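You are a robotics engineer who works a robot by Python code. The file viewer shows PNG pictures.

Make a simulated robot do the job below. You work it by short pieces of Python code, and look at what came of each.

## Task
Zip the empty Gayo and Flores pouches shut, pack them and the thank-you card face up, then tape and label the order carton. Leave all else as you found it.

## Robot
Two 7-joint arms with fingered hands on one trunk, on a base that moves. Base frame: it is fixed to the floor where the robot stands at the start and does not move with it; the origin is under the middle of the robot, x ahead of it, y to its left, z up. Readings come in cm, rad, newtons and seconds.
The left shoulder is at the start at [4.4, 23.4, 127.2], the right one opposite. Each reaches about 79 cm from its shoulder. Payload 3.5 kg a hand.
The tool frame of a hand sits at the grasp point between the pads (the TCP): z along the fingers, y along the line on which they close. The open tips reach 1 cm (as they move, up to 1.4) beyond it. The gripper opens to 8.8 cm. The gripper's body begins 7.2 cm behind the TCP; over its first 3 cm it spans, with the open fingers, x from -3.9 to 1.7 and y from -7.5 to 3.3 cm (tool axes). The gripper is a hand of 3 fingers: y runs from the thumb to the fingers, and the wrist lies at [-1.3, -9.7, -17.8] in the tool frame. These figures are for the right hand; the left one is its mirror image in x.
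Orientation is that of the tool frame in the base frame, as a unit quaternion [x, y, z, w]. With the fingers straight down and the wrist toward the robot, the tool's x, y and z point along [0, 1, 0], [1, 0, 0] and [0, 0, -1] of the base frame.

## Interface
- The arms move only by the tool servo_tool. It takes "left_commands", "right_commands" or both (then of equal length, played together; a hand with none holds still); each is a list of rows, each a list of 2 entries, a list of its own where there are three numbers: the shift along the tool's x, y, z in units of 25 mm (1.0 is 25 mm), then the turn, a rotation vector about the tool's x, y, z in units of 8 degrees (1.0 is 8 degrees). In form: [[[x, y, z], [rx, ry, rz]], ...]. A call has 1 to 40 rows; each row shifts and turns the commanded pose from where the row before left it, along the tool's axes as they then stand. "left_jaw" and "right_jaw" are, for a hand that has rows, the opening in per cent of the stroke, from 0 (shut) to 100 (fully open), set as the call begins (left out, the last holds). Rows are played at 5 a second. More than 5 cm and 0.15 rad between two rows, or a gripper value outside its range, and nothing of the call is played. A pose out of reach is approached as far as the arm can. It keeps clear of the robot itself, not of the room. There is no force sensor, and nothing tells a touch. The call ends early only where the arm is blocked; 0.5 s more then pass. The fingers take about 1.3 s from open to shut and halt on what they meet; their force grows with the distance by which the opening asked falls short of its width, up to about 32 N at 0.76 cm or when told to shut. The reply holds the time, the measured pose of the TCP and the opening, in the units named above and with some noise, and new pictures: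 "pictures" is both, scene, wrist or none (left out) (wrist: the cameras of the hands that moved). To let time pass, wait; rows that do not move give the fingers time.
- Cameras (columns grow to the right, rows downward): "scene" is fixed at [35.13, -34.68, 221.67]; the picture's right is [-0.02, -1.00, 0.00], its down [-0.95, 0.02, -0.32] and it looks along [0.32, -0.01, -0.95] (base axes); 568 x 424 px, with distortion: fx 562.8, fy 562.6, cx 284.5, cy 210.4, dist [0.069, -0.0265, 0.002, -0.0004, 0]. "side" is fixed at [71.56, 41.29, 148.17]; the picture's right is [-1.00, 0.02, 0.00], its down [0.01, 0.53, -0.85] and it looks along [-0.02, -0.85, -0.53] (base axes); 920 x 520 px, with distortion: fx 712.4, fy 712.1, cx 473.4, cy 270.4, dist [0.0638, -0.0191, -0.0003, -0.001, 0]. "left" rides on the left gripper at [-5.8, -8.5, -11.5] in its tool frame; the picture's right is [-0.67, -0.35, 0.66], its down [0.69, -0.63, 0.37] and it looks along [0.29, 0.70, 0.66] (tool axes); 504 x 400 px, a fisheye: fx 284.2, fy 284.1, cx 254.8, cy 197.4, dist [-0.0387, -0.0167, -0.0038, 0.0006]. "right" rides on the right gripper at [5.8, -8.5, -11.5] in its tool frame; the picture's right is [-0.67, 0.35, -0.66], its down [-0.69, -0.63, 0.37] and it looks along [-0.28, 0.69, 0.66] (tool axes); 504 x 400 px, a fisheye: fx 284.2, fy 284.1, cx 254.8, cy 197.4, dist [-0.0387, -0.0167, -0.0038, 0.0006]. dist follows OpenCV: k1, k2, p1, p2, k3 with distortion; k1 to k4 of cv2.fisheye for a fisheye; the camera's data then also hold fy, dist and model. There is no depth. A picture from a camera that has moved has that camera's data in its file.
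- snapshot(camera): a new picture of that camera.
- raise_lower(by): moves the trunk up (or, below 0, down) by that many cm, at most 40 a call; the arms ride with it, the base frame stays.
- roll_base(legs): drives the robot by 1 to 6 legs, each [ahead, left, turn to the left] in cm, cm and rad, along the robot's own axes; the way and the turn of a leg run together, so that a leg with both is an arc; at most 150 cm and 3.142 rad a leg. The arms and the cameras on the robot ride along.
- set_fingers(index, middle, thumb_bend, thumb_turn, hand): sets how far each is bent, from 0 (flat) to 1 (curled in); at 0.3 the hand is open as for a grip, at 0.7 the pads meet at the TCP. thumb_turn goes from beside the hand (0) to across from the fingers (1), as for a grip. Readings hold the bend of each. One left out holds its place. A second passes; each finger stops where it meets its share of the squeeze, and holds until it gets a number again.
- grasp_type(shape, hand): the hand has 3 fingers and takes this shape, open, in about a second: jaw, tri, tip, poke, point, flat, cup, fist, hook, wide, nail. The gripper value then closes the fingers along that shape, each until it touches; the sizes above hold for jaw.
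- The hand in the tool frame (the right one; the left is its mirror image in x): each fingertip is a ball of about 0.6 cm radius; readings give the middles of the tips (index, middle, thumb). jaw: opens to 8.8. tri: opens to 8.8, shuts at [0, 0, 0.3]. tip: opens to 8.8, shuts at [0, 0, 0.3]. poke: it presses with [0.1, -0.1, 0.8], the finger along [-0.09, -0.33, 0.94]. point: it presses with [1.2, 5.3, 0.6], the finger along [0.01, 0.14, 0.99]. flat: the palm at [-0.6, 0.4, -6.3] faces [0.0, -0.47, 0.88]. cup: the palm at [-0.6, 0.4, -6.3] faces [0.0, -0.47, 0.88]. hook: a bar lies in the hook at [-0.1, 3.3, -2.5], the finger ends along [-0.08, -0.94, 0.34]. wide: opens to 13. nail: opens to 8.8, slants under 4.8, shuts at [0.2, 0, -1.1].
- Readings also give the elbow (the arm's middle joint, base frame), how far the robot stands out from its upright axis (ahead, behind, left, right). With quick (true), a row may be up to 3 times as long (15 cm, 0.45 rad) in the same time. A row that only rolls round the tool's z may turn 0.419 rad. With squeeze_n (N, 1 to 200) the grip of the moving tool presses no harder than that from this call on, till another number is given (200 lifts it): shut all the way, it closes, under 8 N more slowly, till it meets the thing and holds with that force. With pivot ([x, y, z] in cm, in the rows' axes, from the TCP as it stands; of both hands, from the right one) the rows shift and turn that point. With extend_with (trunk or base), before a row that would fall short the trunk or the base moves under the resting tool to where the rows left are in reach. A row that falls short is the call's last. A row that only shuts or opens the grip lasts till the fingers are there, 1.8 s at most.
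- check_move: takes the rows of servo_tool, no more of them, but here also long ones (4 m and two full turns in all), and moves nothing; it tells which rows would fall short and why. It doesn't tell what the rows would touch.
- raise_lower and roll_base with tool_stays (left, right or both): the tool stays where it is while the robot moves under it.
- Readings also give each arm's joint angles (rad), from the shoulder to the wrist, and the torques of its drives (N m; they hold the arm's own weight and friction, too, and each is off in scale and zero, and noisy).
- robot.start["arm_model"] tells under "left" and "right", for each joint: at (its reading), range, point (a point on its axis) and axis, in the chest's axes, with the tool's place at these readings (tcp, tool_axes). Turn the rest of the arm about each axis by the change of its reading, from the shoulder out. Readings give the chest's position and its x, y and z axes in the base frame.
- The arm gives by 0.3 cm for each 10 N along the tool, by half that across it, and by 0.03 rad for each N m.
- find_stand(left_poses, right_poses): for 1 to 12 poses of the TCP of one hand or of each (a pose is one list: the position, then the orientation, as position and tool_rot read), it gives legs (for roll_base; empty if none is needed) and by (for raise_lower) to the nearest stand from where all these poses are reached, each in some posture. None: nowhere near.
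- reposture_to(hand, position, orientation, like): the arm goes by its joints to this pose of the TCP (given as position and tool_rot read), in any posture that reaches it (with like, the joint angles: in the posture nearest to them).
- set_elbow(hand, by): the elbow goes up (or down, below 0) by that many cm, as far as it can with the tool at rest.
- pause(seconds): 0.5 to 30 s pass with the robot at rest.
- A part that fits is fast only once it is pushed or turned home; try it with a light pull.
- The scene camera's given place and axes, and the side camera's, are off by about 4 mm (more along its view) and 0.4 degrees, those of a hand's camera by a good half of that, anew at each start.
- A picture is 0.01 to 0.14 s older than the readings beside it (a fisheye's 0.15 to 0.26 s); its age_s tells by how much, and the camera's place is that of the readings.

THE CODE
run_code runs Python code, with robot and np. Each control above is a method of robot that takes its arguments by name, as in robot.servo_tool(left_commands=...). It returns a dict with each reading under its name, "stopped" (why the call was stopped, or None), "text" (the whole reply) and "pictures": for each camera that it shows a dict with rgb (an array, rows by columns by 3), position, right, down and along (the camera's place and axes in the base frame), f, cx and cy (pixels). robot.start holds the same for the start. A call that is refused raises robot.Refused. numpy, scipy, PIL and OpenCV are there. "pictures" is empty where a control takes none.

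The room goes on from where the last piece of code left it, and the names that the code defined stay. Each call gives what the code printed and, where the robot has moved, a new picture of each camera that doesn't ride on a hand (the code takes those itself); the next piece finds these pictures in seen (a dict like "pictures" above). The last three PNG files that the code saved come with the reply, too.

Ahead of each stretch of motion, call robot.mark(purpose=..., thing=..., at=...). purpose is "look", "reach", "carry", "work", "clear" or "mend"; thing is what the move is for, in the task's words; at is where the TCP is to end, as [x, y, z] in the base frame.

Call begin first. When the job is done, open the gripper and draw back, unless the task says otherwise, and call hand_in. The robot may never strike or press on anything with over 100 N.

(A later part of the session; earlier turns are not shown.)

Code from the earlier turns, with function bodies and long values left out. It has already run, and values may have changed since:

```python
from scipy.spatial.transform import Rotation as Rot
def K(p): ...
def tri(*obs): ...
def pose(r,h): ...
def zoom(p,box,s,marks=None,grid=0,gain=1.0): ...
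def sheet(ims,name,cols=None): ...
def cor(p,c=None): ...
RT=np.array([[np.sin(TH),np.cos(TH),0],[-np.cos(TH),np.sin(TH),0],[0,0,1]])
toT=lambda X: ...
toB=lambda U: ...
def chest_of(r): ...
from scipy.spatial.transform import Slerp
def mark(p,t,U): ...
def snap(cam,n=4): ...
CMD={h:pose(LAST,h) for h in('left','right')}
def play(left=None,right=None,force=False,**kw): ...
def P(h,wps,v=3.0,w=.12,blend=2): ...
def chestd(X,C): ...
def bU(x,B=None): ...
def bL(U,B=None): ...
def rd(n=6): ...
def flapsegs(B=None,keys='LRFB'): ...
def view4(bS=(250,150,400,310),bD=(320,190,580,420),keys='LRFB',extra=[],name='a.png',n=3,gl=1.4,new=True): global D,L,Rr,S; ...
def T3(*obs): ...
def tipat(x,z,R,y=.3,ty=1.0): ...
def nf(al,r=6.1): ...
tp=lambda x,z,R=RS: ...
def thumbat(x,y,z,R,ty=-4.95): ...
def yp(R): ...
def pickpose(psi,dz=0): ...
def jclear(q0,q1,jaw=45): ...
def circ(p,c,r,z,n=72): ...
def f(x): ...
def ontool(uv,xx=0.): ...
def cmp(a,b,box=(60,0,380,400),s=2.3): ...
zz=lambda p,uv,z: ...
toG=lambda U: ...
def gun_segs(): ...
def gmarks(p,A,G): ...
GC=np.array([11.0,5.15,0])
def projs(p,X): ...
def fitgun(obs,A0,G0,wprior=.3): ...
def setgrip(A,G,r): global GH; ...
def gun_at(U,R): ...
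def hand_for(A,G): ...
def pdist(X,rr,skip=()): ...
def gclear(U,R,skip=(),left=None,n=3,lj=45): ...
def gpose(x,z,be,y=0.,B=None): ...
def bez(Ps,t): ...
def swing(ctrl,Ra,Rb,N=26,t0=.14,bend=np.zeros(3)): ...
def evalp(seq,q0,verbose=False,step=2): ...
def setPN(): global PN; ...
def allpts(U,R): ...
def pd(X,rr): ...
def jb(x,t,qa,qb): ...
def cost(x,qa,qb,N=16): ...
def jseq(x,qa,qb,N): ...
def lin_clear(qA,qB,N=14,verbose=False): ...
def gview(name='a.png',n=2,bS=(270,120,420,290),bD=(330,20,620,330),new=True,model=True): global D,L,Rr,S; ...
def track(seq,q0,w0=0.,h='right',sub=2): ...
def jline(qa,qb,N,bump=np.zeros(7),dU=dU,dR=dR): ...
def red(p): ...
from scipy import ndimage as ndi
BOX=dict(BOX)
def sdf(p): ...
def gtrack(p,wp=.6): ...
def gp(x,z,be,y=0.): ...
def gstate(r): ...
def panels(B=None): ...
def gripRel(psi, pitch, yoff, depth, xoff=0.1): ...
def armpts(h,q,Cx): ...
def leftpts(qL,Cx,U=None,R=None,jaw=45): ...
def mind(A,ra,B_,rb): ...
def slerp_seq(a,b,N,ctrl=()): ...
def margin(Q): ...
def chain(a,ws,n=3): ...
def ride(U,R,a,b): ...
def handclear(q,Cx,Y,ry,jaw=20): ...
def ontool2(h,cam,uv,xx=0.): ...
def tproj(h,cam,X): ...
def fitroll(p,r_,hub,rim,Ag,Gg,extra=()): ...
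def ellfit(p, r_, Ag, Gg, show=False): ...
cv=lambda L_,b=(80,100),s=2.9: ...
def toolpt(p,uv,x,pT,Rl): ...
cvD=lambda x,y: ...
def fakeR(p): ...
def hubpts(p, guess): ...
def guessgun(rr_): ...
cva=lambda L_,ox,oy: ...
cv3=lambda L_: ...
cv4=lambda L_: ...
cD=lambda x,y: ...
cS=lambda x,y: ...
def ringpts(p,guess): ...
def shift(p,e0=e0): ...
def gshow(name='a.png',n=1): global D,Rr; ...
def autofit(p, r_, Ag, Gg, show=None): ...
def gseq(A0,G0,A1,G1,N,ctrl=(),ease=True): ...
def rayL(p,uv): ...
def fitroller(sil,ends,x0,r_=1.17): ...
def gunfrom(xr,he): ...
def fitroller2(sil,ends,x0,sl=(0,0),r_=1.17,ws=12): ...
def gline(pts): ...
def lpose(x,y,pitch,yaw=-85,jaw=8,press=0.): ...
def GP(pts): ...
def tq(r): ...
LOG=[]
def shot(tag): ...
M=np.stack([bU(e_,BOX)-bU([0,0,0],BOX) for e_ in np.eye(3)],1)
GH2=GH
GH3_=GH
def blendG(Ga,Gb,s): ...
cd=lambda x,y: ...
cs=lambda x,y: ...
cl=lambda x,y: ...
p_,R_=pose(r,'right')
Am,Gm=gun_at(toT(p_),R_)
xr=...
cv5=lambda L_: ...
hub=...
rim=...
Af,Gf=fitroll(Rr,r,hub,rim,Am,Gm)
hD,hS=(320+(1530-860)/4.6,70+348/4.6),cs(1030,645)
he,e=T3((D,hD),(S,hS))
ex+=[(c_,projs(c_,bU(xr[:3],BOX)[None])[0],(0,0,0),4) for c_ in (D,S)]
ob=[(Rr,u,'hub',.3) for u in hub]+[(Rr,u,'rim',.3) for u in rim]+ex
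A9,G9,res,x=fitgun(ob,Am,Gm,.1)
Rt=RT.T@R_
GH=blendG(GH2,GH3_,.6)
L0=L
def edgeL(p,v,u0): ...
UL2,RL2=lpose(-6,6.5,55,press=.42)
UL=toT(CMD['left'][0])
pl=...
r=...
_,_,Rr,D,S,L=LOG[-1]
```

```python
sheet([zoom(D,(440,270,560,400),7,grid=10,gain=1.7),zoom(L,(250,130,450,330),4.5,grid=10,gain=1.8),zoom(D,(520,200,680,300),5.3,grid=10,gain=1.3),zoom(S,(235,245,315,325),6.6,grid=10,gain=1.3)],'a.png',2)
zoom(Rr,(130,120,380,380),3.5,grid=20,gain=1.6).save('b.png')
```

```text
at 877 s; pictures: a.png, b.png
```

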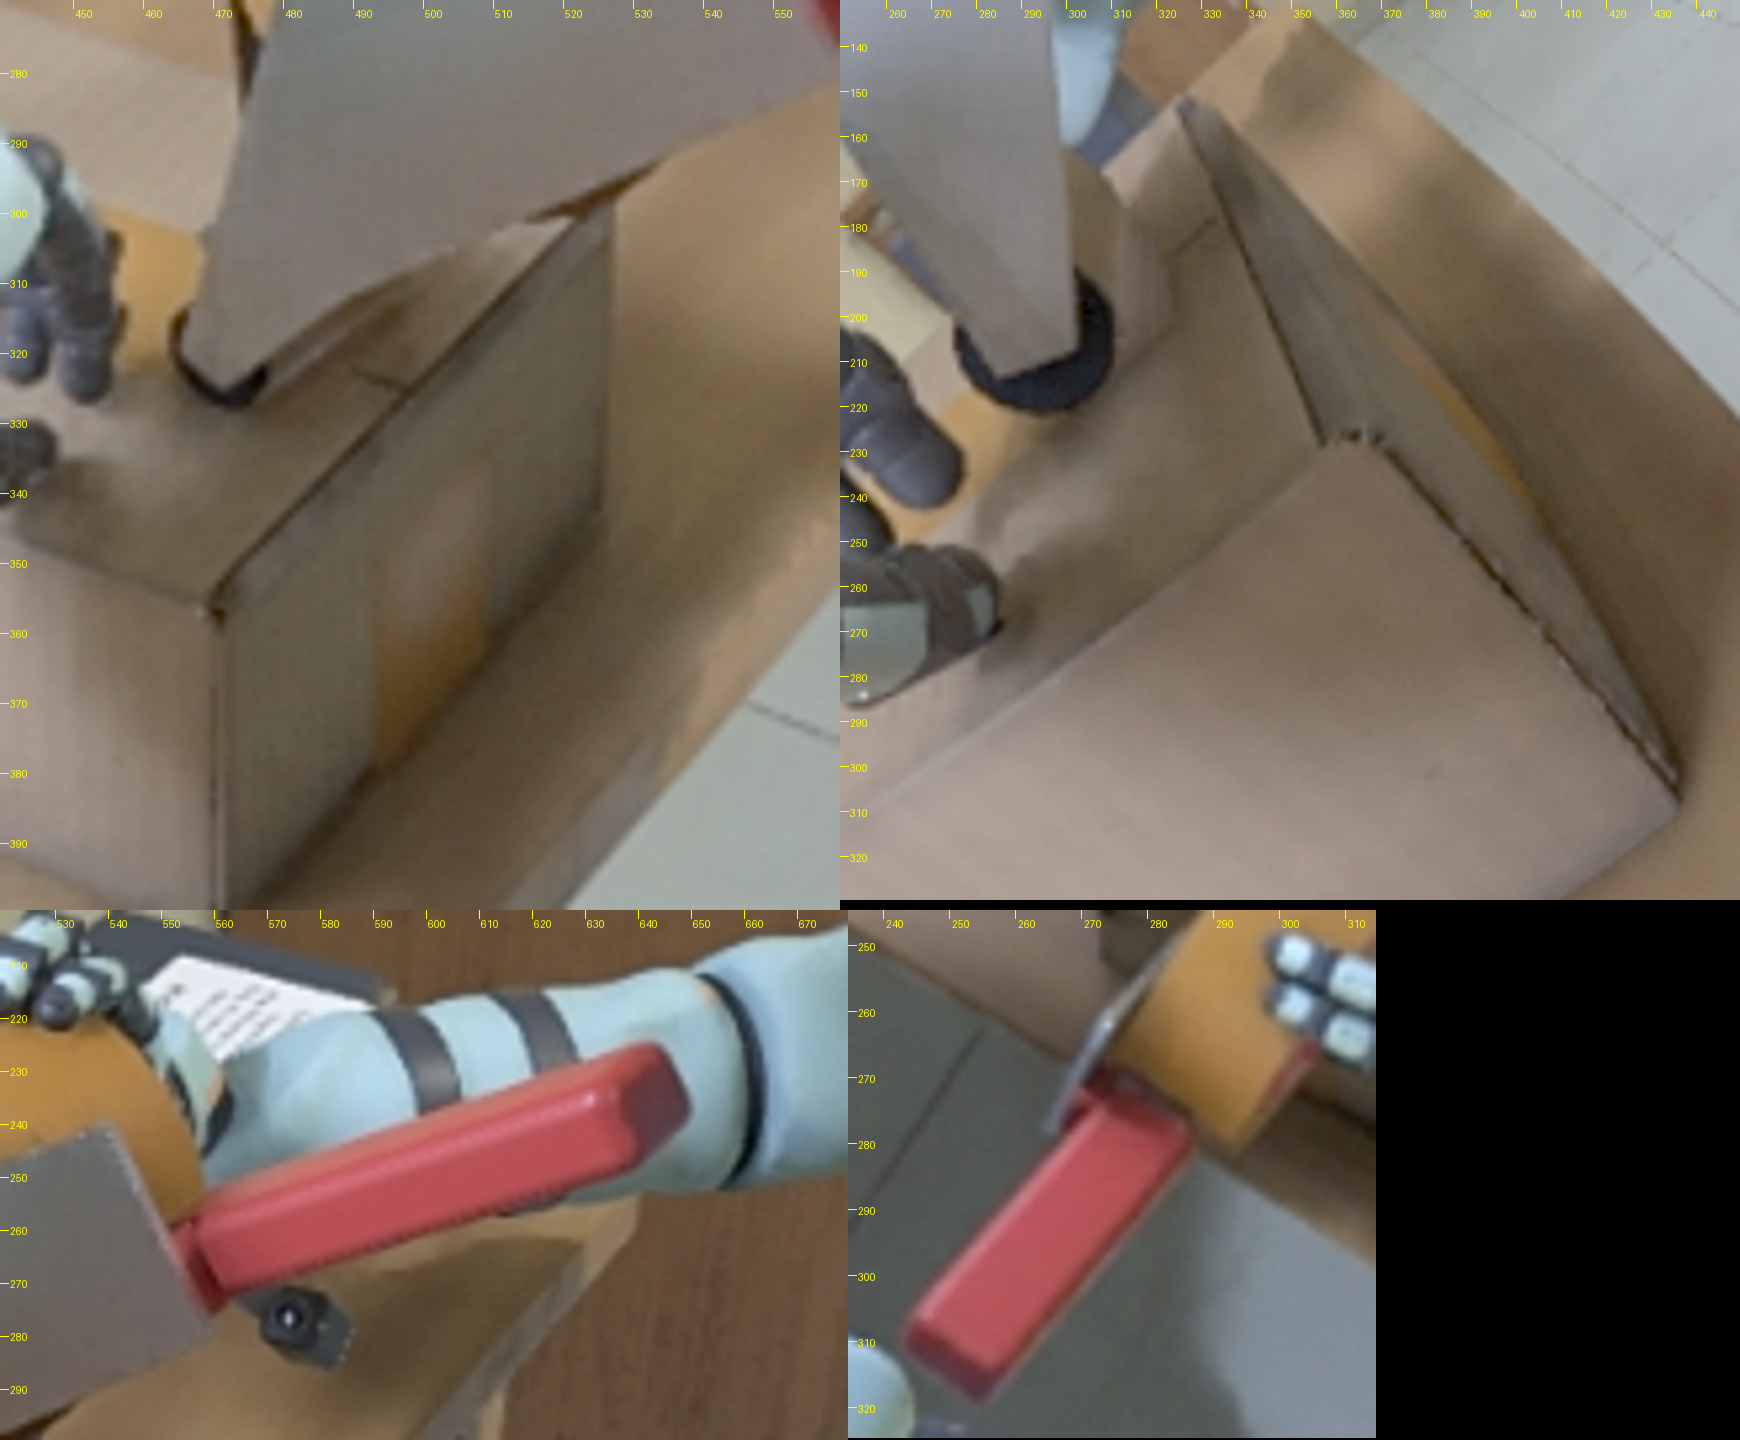

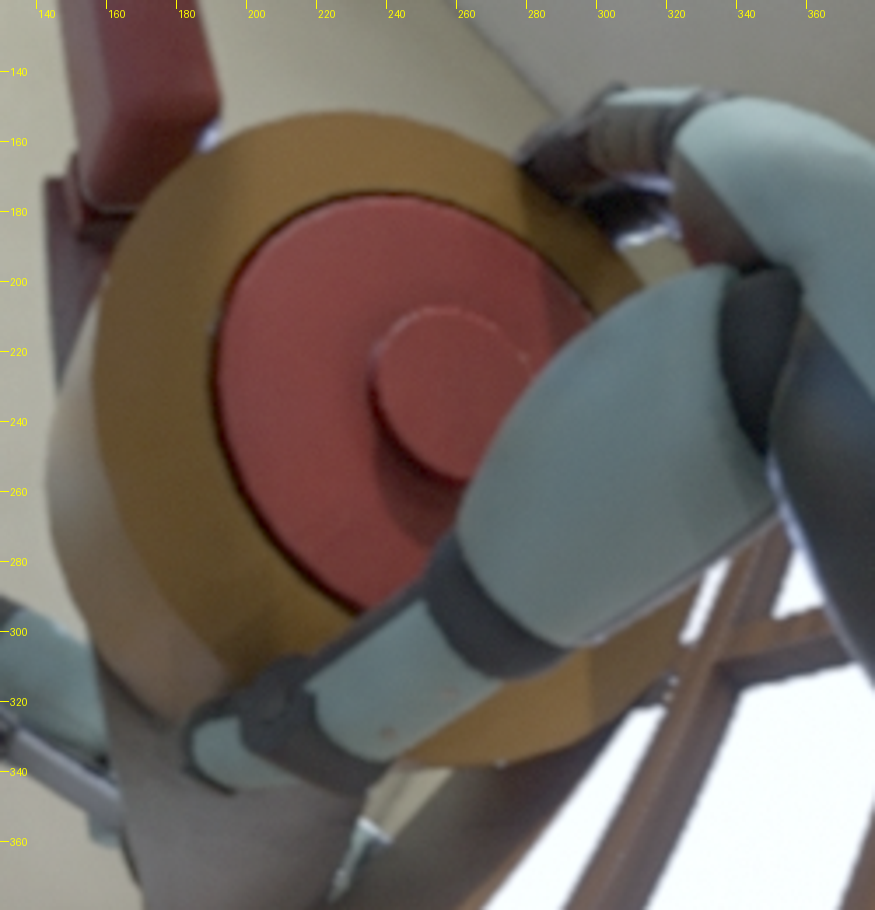

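```python
cd=lambda x,y:(440+(x+.5)/7-.5,270+(y+.5)/7-.5); cl=lambda x,y:(250+(x-840+.5)/4.5-.5,130+(y+.5)/4.5-.5); cd2=lambda x,y:(520+(x+.5)/5.3-.5,200+(y-910+.5)/5.3-.5); cs=lambda x,y:(235+(x-848+.5)/6.6-.5,245+(y-910+.5)/6.6-.5)
p_,R_=pose(r,'right'); Am,Gm=gun_at(toT(p_),R_)
print('end cap centre',T3((D,cd(222,352)),(L,cl(1034,336))))
print('flap corner L',T3((D,cd(212,598)),(L,cl(1322,440))),'R',T3((D,cd(592,205)),(L,cl(1178,102))),'seam end',T3((D,cd(410,388)),(L,cl(1225,212))))
print('wall corner top',T3((D,cd(222,620)),(L,cl(1382,448))),'bottom',bL(zz(L,cl(1682,795),79.85)),'R bottom',bL(zz(D,cd(602,515),79.85)),'old tape top',bL(zz(D,cd(375,775),79.85)),bL(zz(D,cd(487,655),79.85)))
hub=hubpts(Rr,cv4([(213,370),(222,305),(255,245),(315,203),(385,192),(455,205),(525,245),(590,312),(230,460),(285,555),(352,610)]))
rim=cv4([(95,370),(105,280),(140,200),(200,150),(275,120),(350,112),(430,124),(500,152),(110,490),(160,595),(220,665),(470,765),(560,750),(625,712),(695,590)])
Af,Gf=fitroll(Rr,r,hub,rim,Am,Gm)
hD,hS=cd2(653,1102),cs(945,1362); he,e=T3((D,hD),(S,hS)); print('handle end',he,e)
ex=[(D,cd2(108,1123),'pc2',1.5),(D,cd2(217,1335),'pc1',1.5),(D,hD,(29.3,.55,0),2),(S,hS,(29.3,.55,0),2),(D,cd(222,352),'rb',4),(L,cl(1034,336),'rb',1.5)]
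ob=[(Rr,u,'hub',.3) for u in hub]+[(Rr,u,'rim',.3) for u in rim]+ex
A9,G9,res,x=fitgun(ob,Am,Gm,.1); print(bL(A9),res)
Rt=RT.T@R_; print('turn in the hand, tool axes (deg)',np.degrees(Rot.from_matrix(Rt.T@G9@GH2[1].T).as_rotvec()).round(1),'by hand cam only',np.degrees(Rot.from_matrix(Rt.T@Gf@GH2[1].T).as_rotvec()).round(1))
print('centre in tool: model',(GH[0]+GH[1]@(GC+[0,0,-1.3])).round(2),'now',((A9+G9@(GC+[0,0,-1.3])-toT(p_))@Rt).round(2))
print('gun axes in carton frame\n',(M.T@G9).round(3))
```

```text
end cap centre (array([-7.9,  2. , 89.5]), [0.2, 0.4])
flap corner L (array([-10.8,   7.1,  87.8]), [0.1, 0.3]) R (array([-11. ,  -8.2,  88.2]), [0.1, 0.1]) seam end (array([-10.9,  -0.5,  88.1]), [0.0, 0.0])
wall corner top (array([-11.2,   7.3,  87.4]), [0.7, 1.8]) bottom [-11.34   7.81  79.85] R bottom [-11.46  -8.44  79.85] old tape top [-11.55   1.86  79.85] [-11.64  -2.8   79.85]
face centre [ 0.03  0.15 -1.38] axis [-0.2   0.03  0.98] rim at thumb [-0.01 -5.15 -1.22] at fingers [ 0.06  5.45 -1.55] rms 0.95
handle end [-30.4   1.4 109.2] [0.3, 0.1]
[-8.26 -0.17 89.54] [-0.2  0.1  0.3  0.7  1.   0.9  0.7  0.8 -0.7 -0.9 -0.7 -0.5 -0.5 -0.6  0.1  0.7  0.8  0.8  0.7 -1.1 -1.5 -1.6 -1.2 -1.1 -0.8  0.7  0.3 -0.7  0.1 -1.5 -2.1  3.4  2.5 -0.4 -1.3  2.1  0.8 -1.6]
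turn in the hand, tool axes (deg) [  0.6 -10.4  -2.7] by hand cam only [-1.1 -8.4 16. ]
centre in tool: model [-0.12  0.24 -0.31] now [-0.17  0.41 -0.38]
gun axes in carton frame
 [[-0.76  0.64  0.08]
 [ 0.05 -0.07  1.  ]
 [ 0.65  0.76  0.02]]
at 877 s; pictures: none, as the robot has not moved
```

```python
Y0=-.15
def GP(pts): return [(toB(U),R) for U,R in (gp(*x,y=Y0) for x in gline(pts))]
for x in [(-13.2,88.95,41),(-12.05,83.2,41)]: print(gclear(*gpose(*x),n=3,skip=('fL','fR','fB','fF','wL','wR','wB','wF'),lj=8))
mark('work','tape on the order carton',gp(-12.05,83.2,41)[0])
r=play(right=GP([(-9.3,88.9,45,0),(-9.9,88.9,44.3,1),(-12.5,88.95,41.5,3),(-13.2,88.9,41,1),(-13.1,88.0,41,2)]),force=True,quiet=True); gstate(r); t1=tq(r)[0]
if t1<.5 and not r['stopped']:
    r=play(right=GP([(-13.1,88.0,41,0),(-12.5,87.6,41,1),(-12.1,87.0,41,1),(-12.05,83.8,41,4),(-12.05,83.2,41,1)]),force=True); gstate(r)
print(r['right_fingertips'],(pose(r,'left')[0]-CMD['left'][0])@RT)
shot('wall'); _,_,Rr,D,S,L=LOG[-1]
sheet([zoom(D,(440,250,600,410),5.6,grid=10,gain=1.7),zoom(L,(280,100,480,330),3.9,grid=10,gain=1.8),zoom(S,(240,200,400,340),5.6,grid=10,gain=1.3),zoom(Rr,(130,120,380,380),3.1,grid=20,gain=1.6)],'a.png',2)
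```

```text
{'chest': (np.float64(2.8), 41), 'left': (5.7, (45, 3)), 'table': (7.0, 62)}
{'table': (1.3, 62), 'chest': (np.float64(4.6), 41), 'left': (4.9, (16, 4))}
  roller (rigid grip) local [-13.08  -0.15  87.94] commanded [-13.1   -0.15  88.  ] torque Nm (u,v,z) [-0.12  0.09  0.16] tq [1.88, 5.73, 4.25, 4.73, 1.12, 0.33, -0.09]
STOPPED stopped in row 7 (right hand): the arm was blocked; the commanded pose is now the measured one
t 881.7 stopped: stopped in row 7 (right hand): the arm was blocked; the commanded pose is now the measured one
  right tcp [49.93 -2.36 96.25] z [-0.99 -0.13 -0.08] y [-0.05 -0.24  0.97] w 11.66 bend [0.12, 0.18, 0.0, 1.0] 
     q [-0.24  0.78 -0.17  2.06 -0.65  1.37  0.52] elb [ 88. -16.  94.]
   off right [0. 0. 0.] [0. 0. 0.]
  roller (rigid grip) local [-12.49  -0.49  85.58] commanded [-12.54  -0.49  85.68] torque Nm (u,v,z) [-0.01  0.14  0.1 ] tq [0.32, 6.27, 3.56, -2.17, -0.39, -2.51, -0.11]
[[1.21, 7.09, -1.25], [-0.84, 6.78, -0.56], [0.13, -4.32, 0.07]] [-0.05  0.15  0.75]
at 882 s; pictures: scene, side, a.png
```

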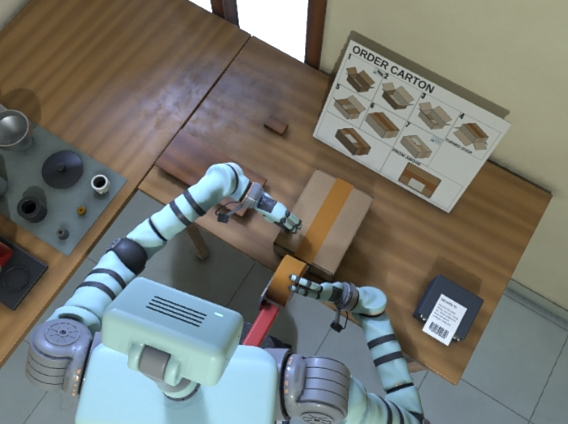

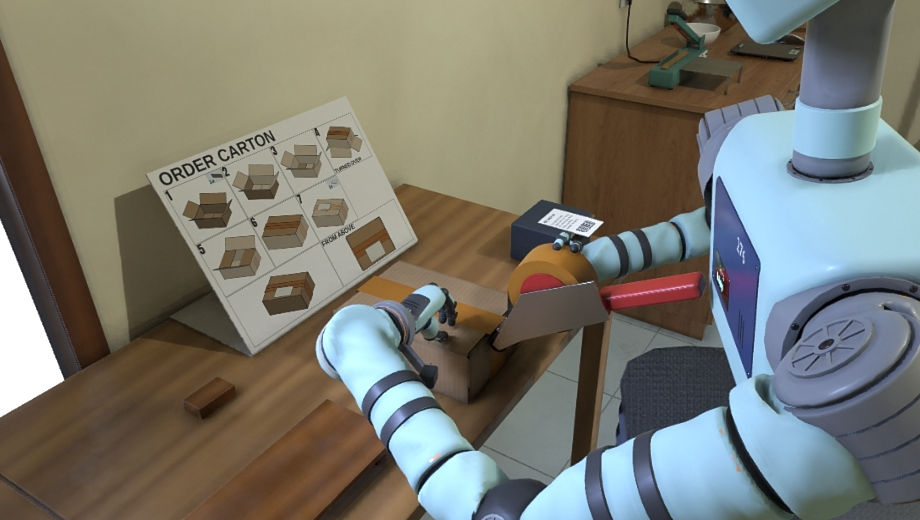

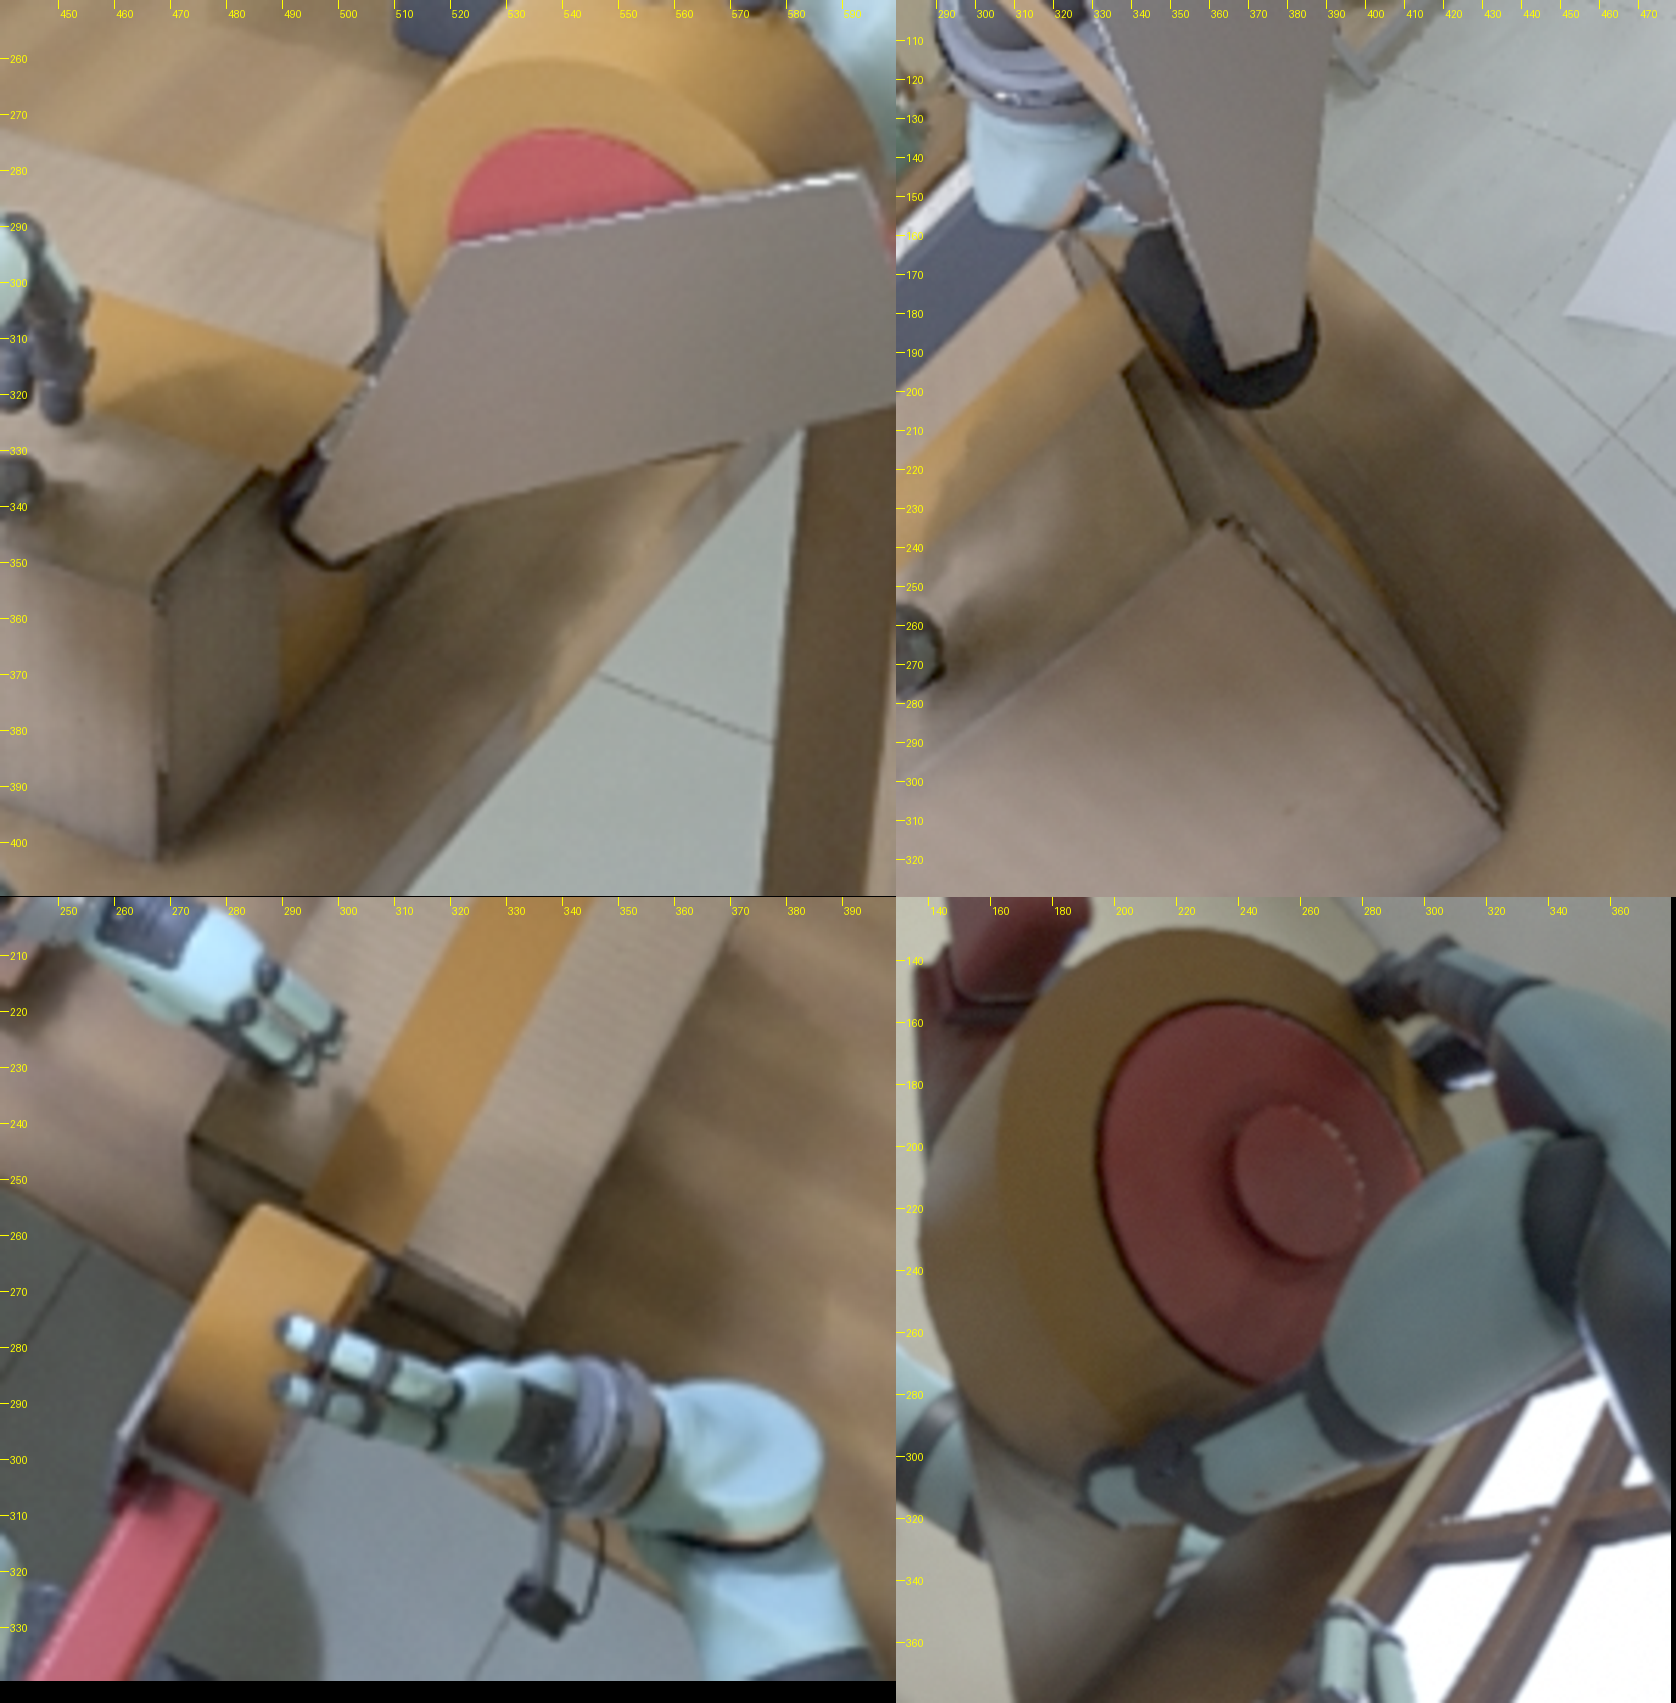

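```python
p_,R_=pose(r,'right'); Am,Gm=gun_at(toT(p_),R_); print(r['text'][:1500])
sheet([zoom(D,(460,295,540,375),11,grid=5,gain=1.9),zoom(L,(310,130,410,250),7.5,grid=5,gain=1.9),zoom(D,(570,240,740,340),5.1,grid=10,gain=1.3),zoom(S,(230,290,300,360),7.5,grid=10,gain=1.3)],'a.png',2)
```

```text
time_s: 881.7
left_position: [74.12, -38.07, 90.22]
left_tool_rot: [0.925, -0.232, -0.072, 0.293]
left_width: 0.85
left_shape: jaw
left_bend: [0.67, 0.67, 0.65, 0.99]
left_fingertips: [[-0.52, 0.95, 0.29], [0.88, 0.82, 0.3], [-0.32, -1.2, 0.37]]
left_joint angles: [0.967, 0.11, -0.651, 1.241, 2.135, -1.403, -0.798]
left_joint torques: [7.99, 0.37, -1.24, 1.39, -0.79, -1.05, 0.06]
left_elbow: [66.54, 0.07, 95.61]
right_position: [60.04, -37.68, 96.25]
right_tool_rot: [0.08, 0.732, 0.639, 0.224]
right_width: 11.66
right_shape: wide
right_bend: [0.12, 0.18, 0.0, 1.0]
right_fingertips: [[1.21, 7.09, -1.25], [-0.84, 6.78, -0.56], [0.13, -4.32, 0.07]]
right_joint angles: [-0.237, 0.782, -0.168, 2.065, -0.654, 1.37, 0.515]
right_joint torques: [0.32, 6.27, 3.56, -2.17, -0.39, -2.51, -0.11]
right_elbow: [27.33, -61.8, 93.64]
right joints allow a turn about the tool's z of: [1.571, -2.443]
trunk travel left (down, up): [-22.8, 22.7]
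robot x, y, heading: [34.09, -17.04, -0.12]
stands out: [55.7, 26.4, 30.2, 52.5]
chest position: [35.59, -17.47, 115.1]
chest axes: [[0.9836, -0.1162, -0.1378], [0.1174, 0.9931, 0.0007], [0.1367, -0.0168, 0.9905]]
stopped in row 7 (right hand): the arm was blocked; the commanded pose is now the measured one
at 882 s; pictures: a.png
```

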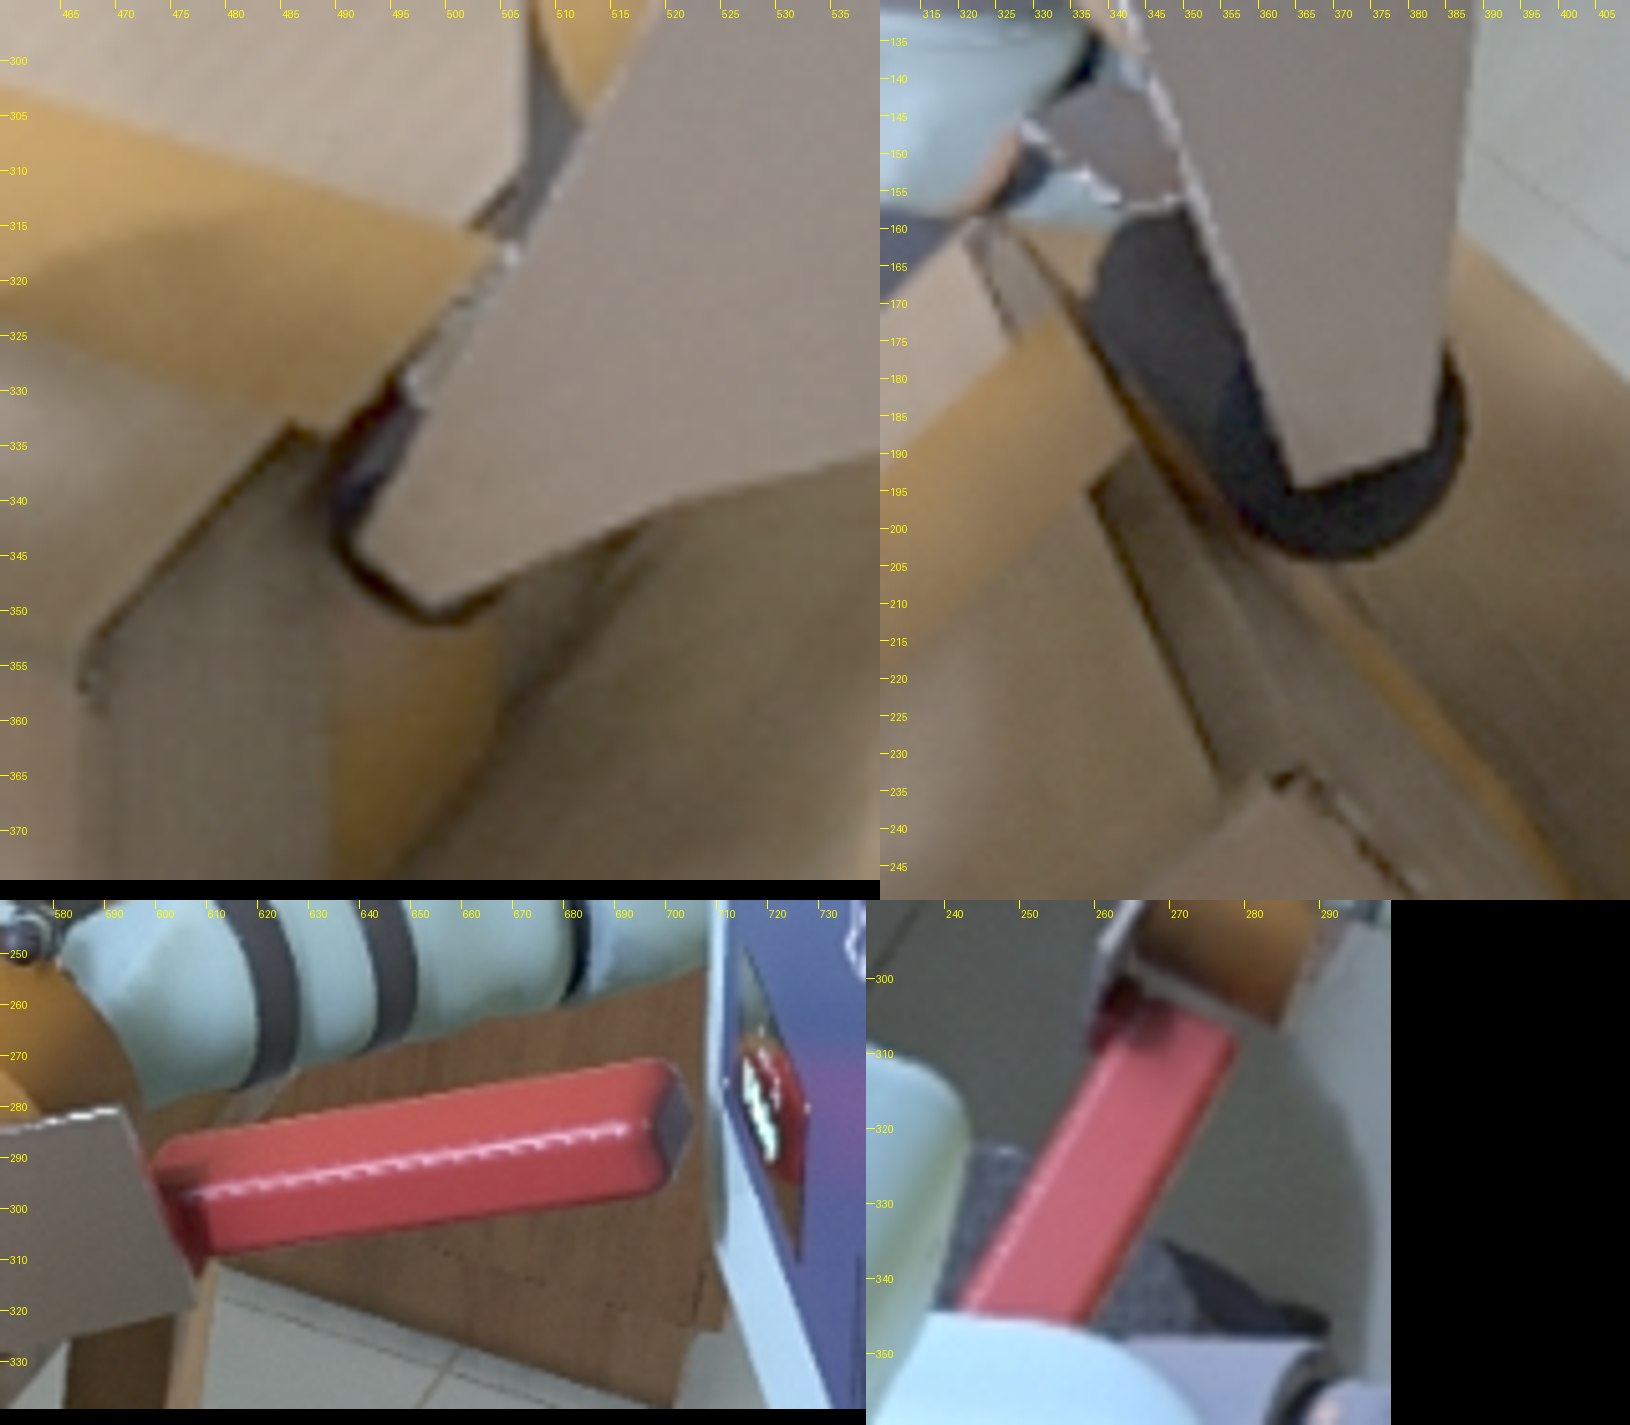

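```python
cd=lambda x,y:(460+(x+.5)/11-.5,295+(y+.5)/11-.5); cl=lambda x,y:(310+(x-880+.5)/7.5-.5,130+(y+.5)/7.5-.5); cd2=lambda x,y:(570+(x+.5)/5.1-.5,240+(y-900+.5)/5.1-.5)
def T3b(*obs):
    X,e=tri(*[(cor(p),np.array(uv,float)) for p,uv in obs]); return bL(toT(X)).round(2),e
print('end cap centre',T3b((D,cd(428,528)),(L,cl(1335,428))))
print('plate tip a',T3b((D,cd(352,545)),(L,cl(1293,490))),'b',T3b((D,cd(428,610)),(L,cl(1432,446))))
print('tape at flap end L',T3b((D,cd(292,420)),(L,cl(1088,492))),'tape corner L',T3b((D,cd(328,440)),(L,cl(1140,440))))
print('flap corner L',T3b((D,cd(85,660)),(L,cl(1222,790))),'wall top L',T3b((D,cd(98,708)),(L,cl(1303,772))))
print('blade R end',T3b((D,cd(513,255)),(L,cl(1025,127))))
print('bottom corner L',bL(zz(L,(435.3,308),79.85)),bL(zz(D,(468,403),79.85)),'tape bottom L',bL(zz(D,(489.5,380),79.85)))
cv6=lambda L_:[(130+(x-896+.5)/3.1-.5,120+(y-897+.5)/3.1-.5) for x,y in L_]
hub=hubpts(Rr,cv6([(1098,1150),(1108,1085),(1140,1035),(1190,1006),(1245,1000),(1305,1020),(1365,1075),(1415,1165),(1115,1235),(1165,1325),(1245,1385)]))
rim=cv6([(997,1150),(1010,1060),(1050,995),(1115,945),(1190,928),(1270,940),(1335,975),(1440,1095),(1010,1260),(1055,1360),(1110,1425)])
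Af,Gf=fitroll(Rr,r,hub,rim,Am,Gm)
ex=[(D,cd2(120,1107),'pc2',1.5),(D,cd2(197,1305),'pc1',1.5),(D,cd2(675,1122),(29.3,.55,0),2),(D,cd(428,528),'rb',4),(L,cl(1335,428),'rb',1.5),(S,(230+(1088-866)/7.5,290+(1050-900)/7.5),'pc1',1.5)]
ob=[(Rr,u,'hub',.3) for u in hub]+[(Rr,u,'rim',.3) for u in rim]+ex
A9,G9,res,x=fitgun(ob,Am,Gm,.1); print(bL(A9),res)
Rt=RT.T@R_; print('turn in the hand, tool axes (deg)',np.degrees(Rot.from_matrix(Rt.T@G9@GH2[1].T).as_rotvec()).round(1))
print('centre in tool: model',(GH[0]+GH[1]@(GC+[0,0,-1.3])).round(2),'now',((A9+G9@(GC+[0,0,-1.3])-toT(p_))@Rt).round(2))
print('gun axes in carton frame\n',(M.T@G9).round(3),'blade',bL(A9+G9@[1.4,2.5,2.4]),bL(A9+G9@[1.4,2.5,-2.4]),'handle end',A9+G9@[29.3,.55,0],chestd(A9+G9@[29.3,.55,0],chest_of(r)))
```

```text
end cap centre (array([-12.35,   1.88,  87.01]), [0.6, 1.2])
plate tip a (array([-11.81,   2.93,  87.27]), [0.2, 0.4]) b (array([-12.94,   2.95,  86.7 ]), [0.2, 0.5])
tape at flap end L (array([-10.43,   2.1 ,  88.19]), [0.1, 0.3]) tape corner L (array([-11.11,   2.36,  88.3 ]), [0.1, 0.2])
flap corner L (array([-10.56,   7.36,  87.96]), [0.1, 0.3]) wall top L (array([-11.19,   8.09,  88.04]), [0.5, 1.5])
blade R end (array([-12.25,  -0.1 ,  90.28]), [1.1, 2.2])
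bottom corner L [-11.15   7.59  79.85] [-10.97   7.88  79.85] tape bottom L [-11.07   2.08  79.85]
face centre [ 0.78  1.12 -1.26] axis [-0.06  0.06  1.  ] rim at thumb [ 0.77 -4.17 -0.95] at fingers [ 0.8   6.41 -1.56] rms 1.13
[-12.22  -0.38  87.17] [-1.2 -0.6  0.1  0.7  1.3  1.4  1.5  1.5 -1.4 -1.3 -0.7 -1.3 -0.9  0.1  0.9  1.2  1.   1.1  1.3 -2.1 -2.5 -2.3  0.2 -1.   2.2 -3.  -3.9  4.5 -0.6  4.2 -0.5 -1.1  0.2  0.8]
turn in the hand, tool axes (deg) [ 0.6 -1.2 -7.3]
centre in tool: model [-0.12  0.24 -0.31] now [ 0.76  1.25 -0.54]
gun axes in carton frame
 [[-0.85  0.52 -0.08]
 [-0.05  0.07  1.  ]
 [ 0.52  0.85 -0.03]] blade [-12.32   2.11  89.96] [-11.93  -2.67  90.11] handle end [ 50.69 -21.39 102.89] 1.8796580605702395
at 882 s; pictures: none, as the robot has not moved
```

```python
U0,R0=toT(CMD['right'][0]),CMD['right'][1]
U1,R1=gp(-13.25,87.25,46,y=-.3)
mark('mend','tape gun',U1)
sl=Slerp([0,1],Rot.from_matrix([R0,R1])); 
ps=[(toB(U0+(U1-U0)*np.array([s**1.5,s**1.5,s])),sl(s).as_matrix()) for s in (.2,.4,.6,.8,.93,1)]
r=play(right=ps,force=True); gstate(r); print(r['right_fingertips'],(pose(r,'left')[0]-CMD['left'][0])@RT,r['left_fingertips'])
shot('free'); _,_,Rr,D,S,L=LOG[-1]
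sheet([zoom(D,(460,295,540,375),11,grid=5,gain=1.9),zoom(L,(310,130,410,250),7.5,grid=5,gain=1.9),zoom(D,(540,210,740,340),4.4,grid=10,gain=1.3),zoom(Rr,(130,120,380,380),3.1,grid=20,gain=1.6)],'a.png',2)
```

```text
t 884.1 stopped: None
  right tcp [49.95 -1.57 97.93] z [-0.99 -0.14 -0.05] y [-0.03 -0.11  0.99] w 11.18 bend [0.18, 0.22, 0.0, 1.0] 
     q [-0.24  0.78 -0.16  2.09 -0.56  1.3   0.63] elb [ 88. -17.  94.]
   off right [ 0.03  0.19 -0.44] [-0.35  0.03  0.03]
  roller (rigid grip) local [-13.08  -0.33  86.69] commanded [-13.25  -0.3   87.25] torque Nm (u,v,z) [-0.21  0.16  0.12] tq [2.06, 5.17, 3.79, 5.31, 1.13, 0.8, 0.14]
[[0.97, 6.55, -0.91], [-1.07, 6.23, -0.4], [0.16, -4.69, 0.08]] [ 0.06 -0.09  0.57] [[-0.52, 0.95, 0.29], [0.88, 0.82, 0.3], [0.04, -0.99, 0.22]]
at 885 s; pictures: scene, side, a.png
```

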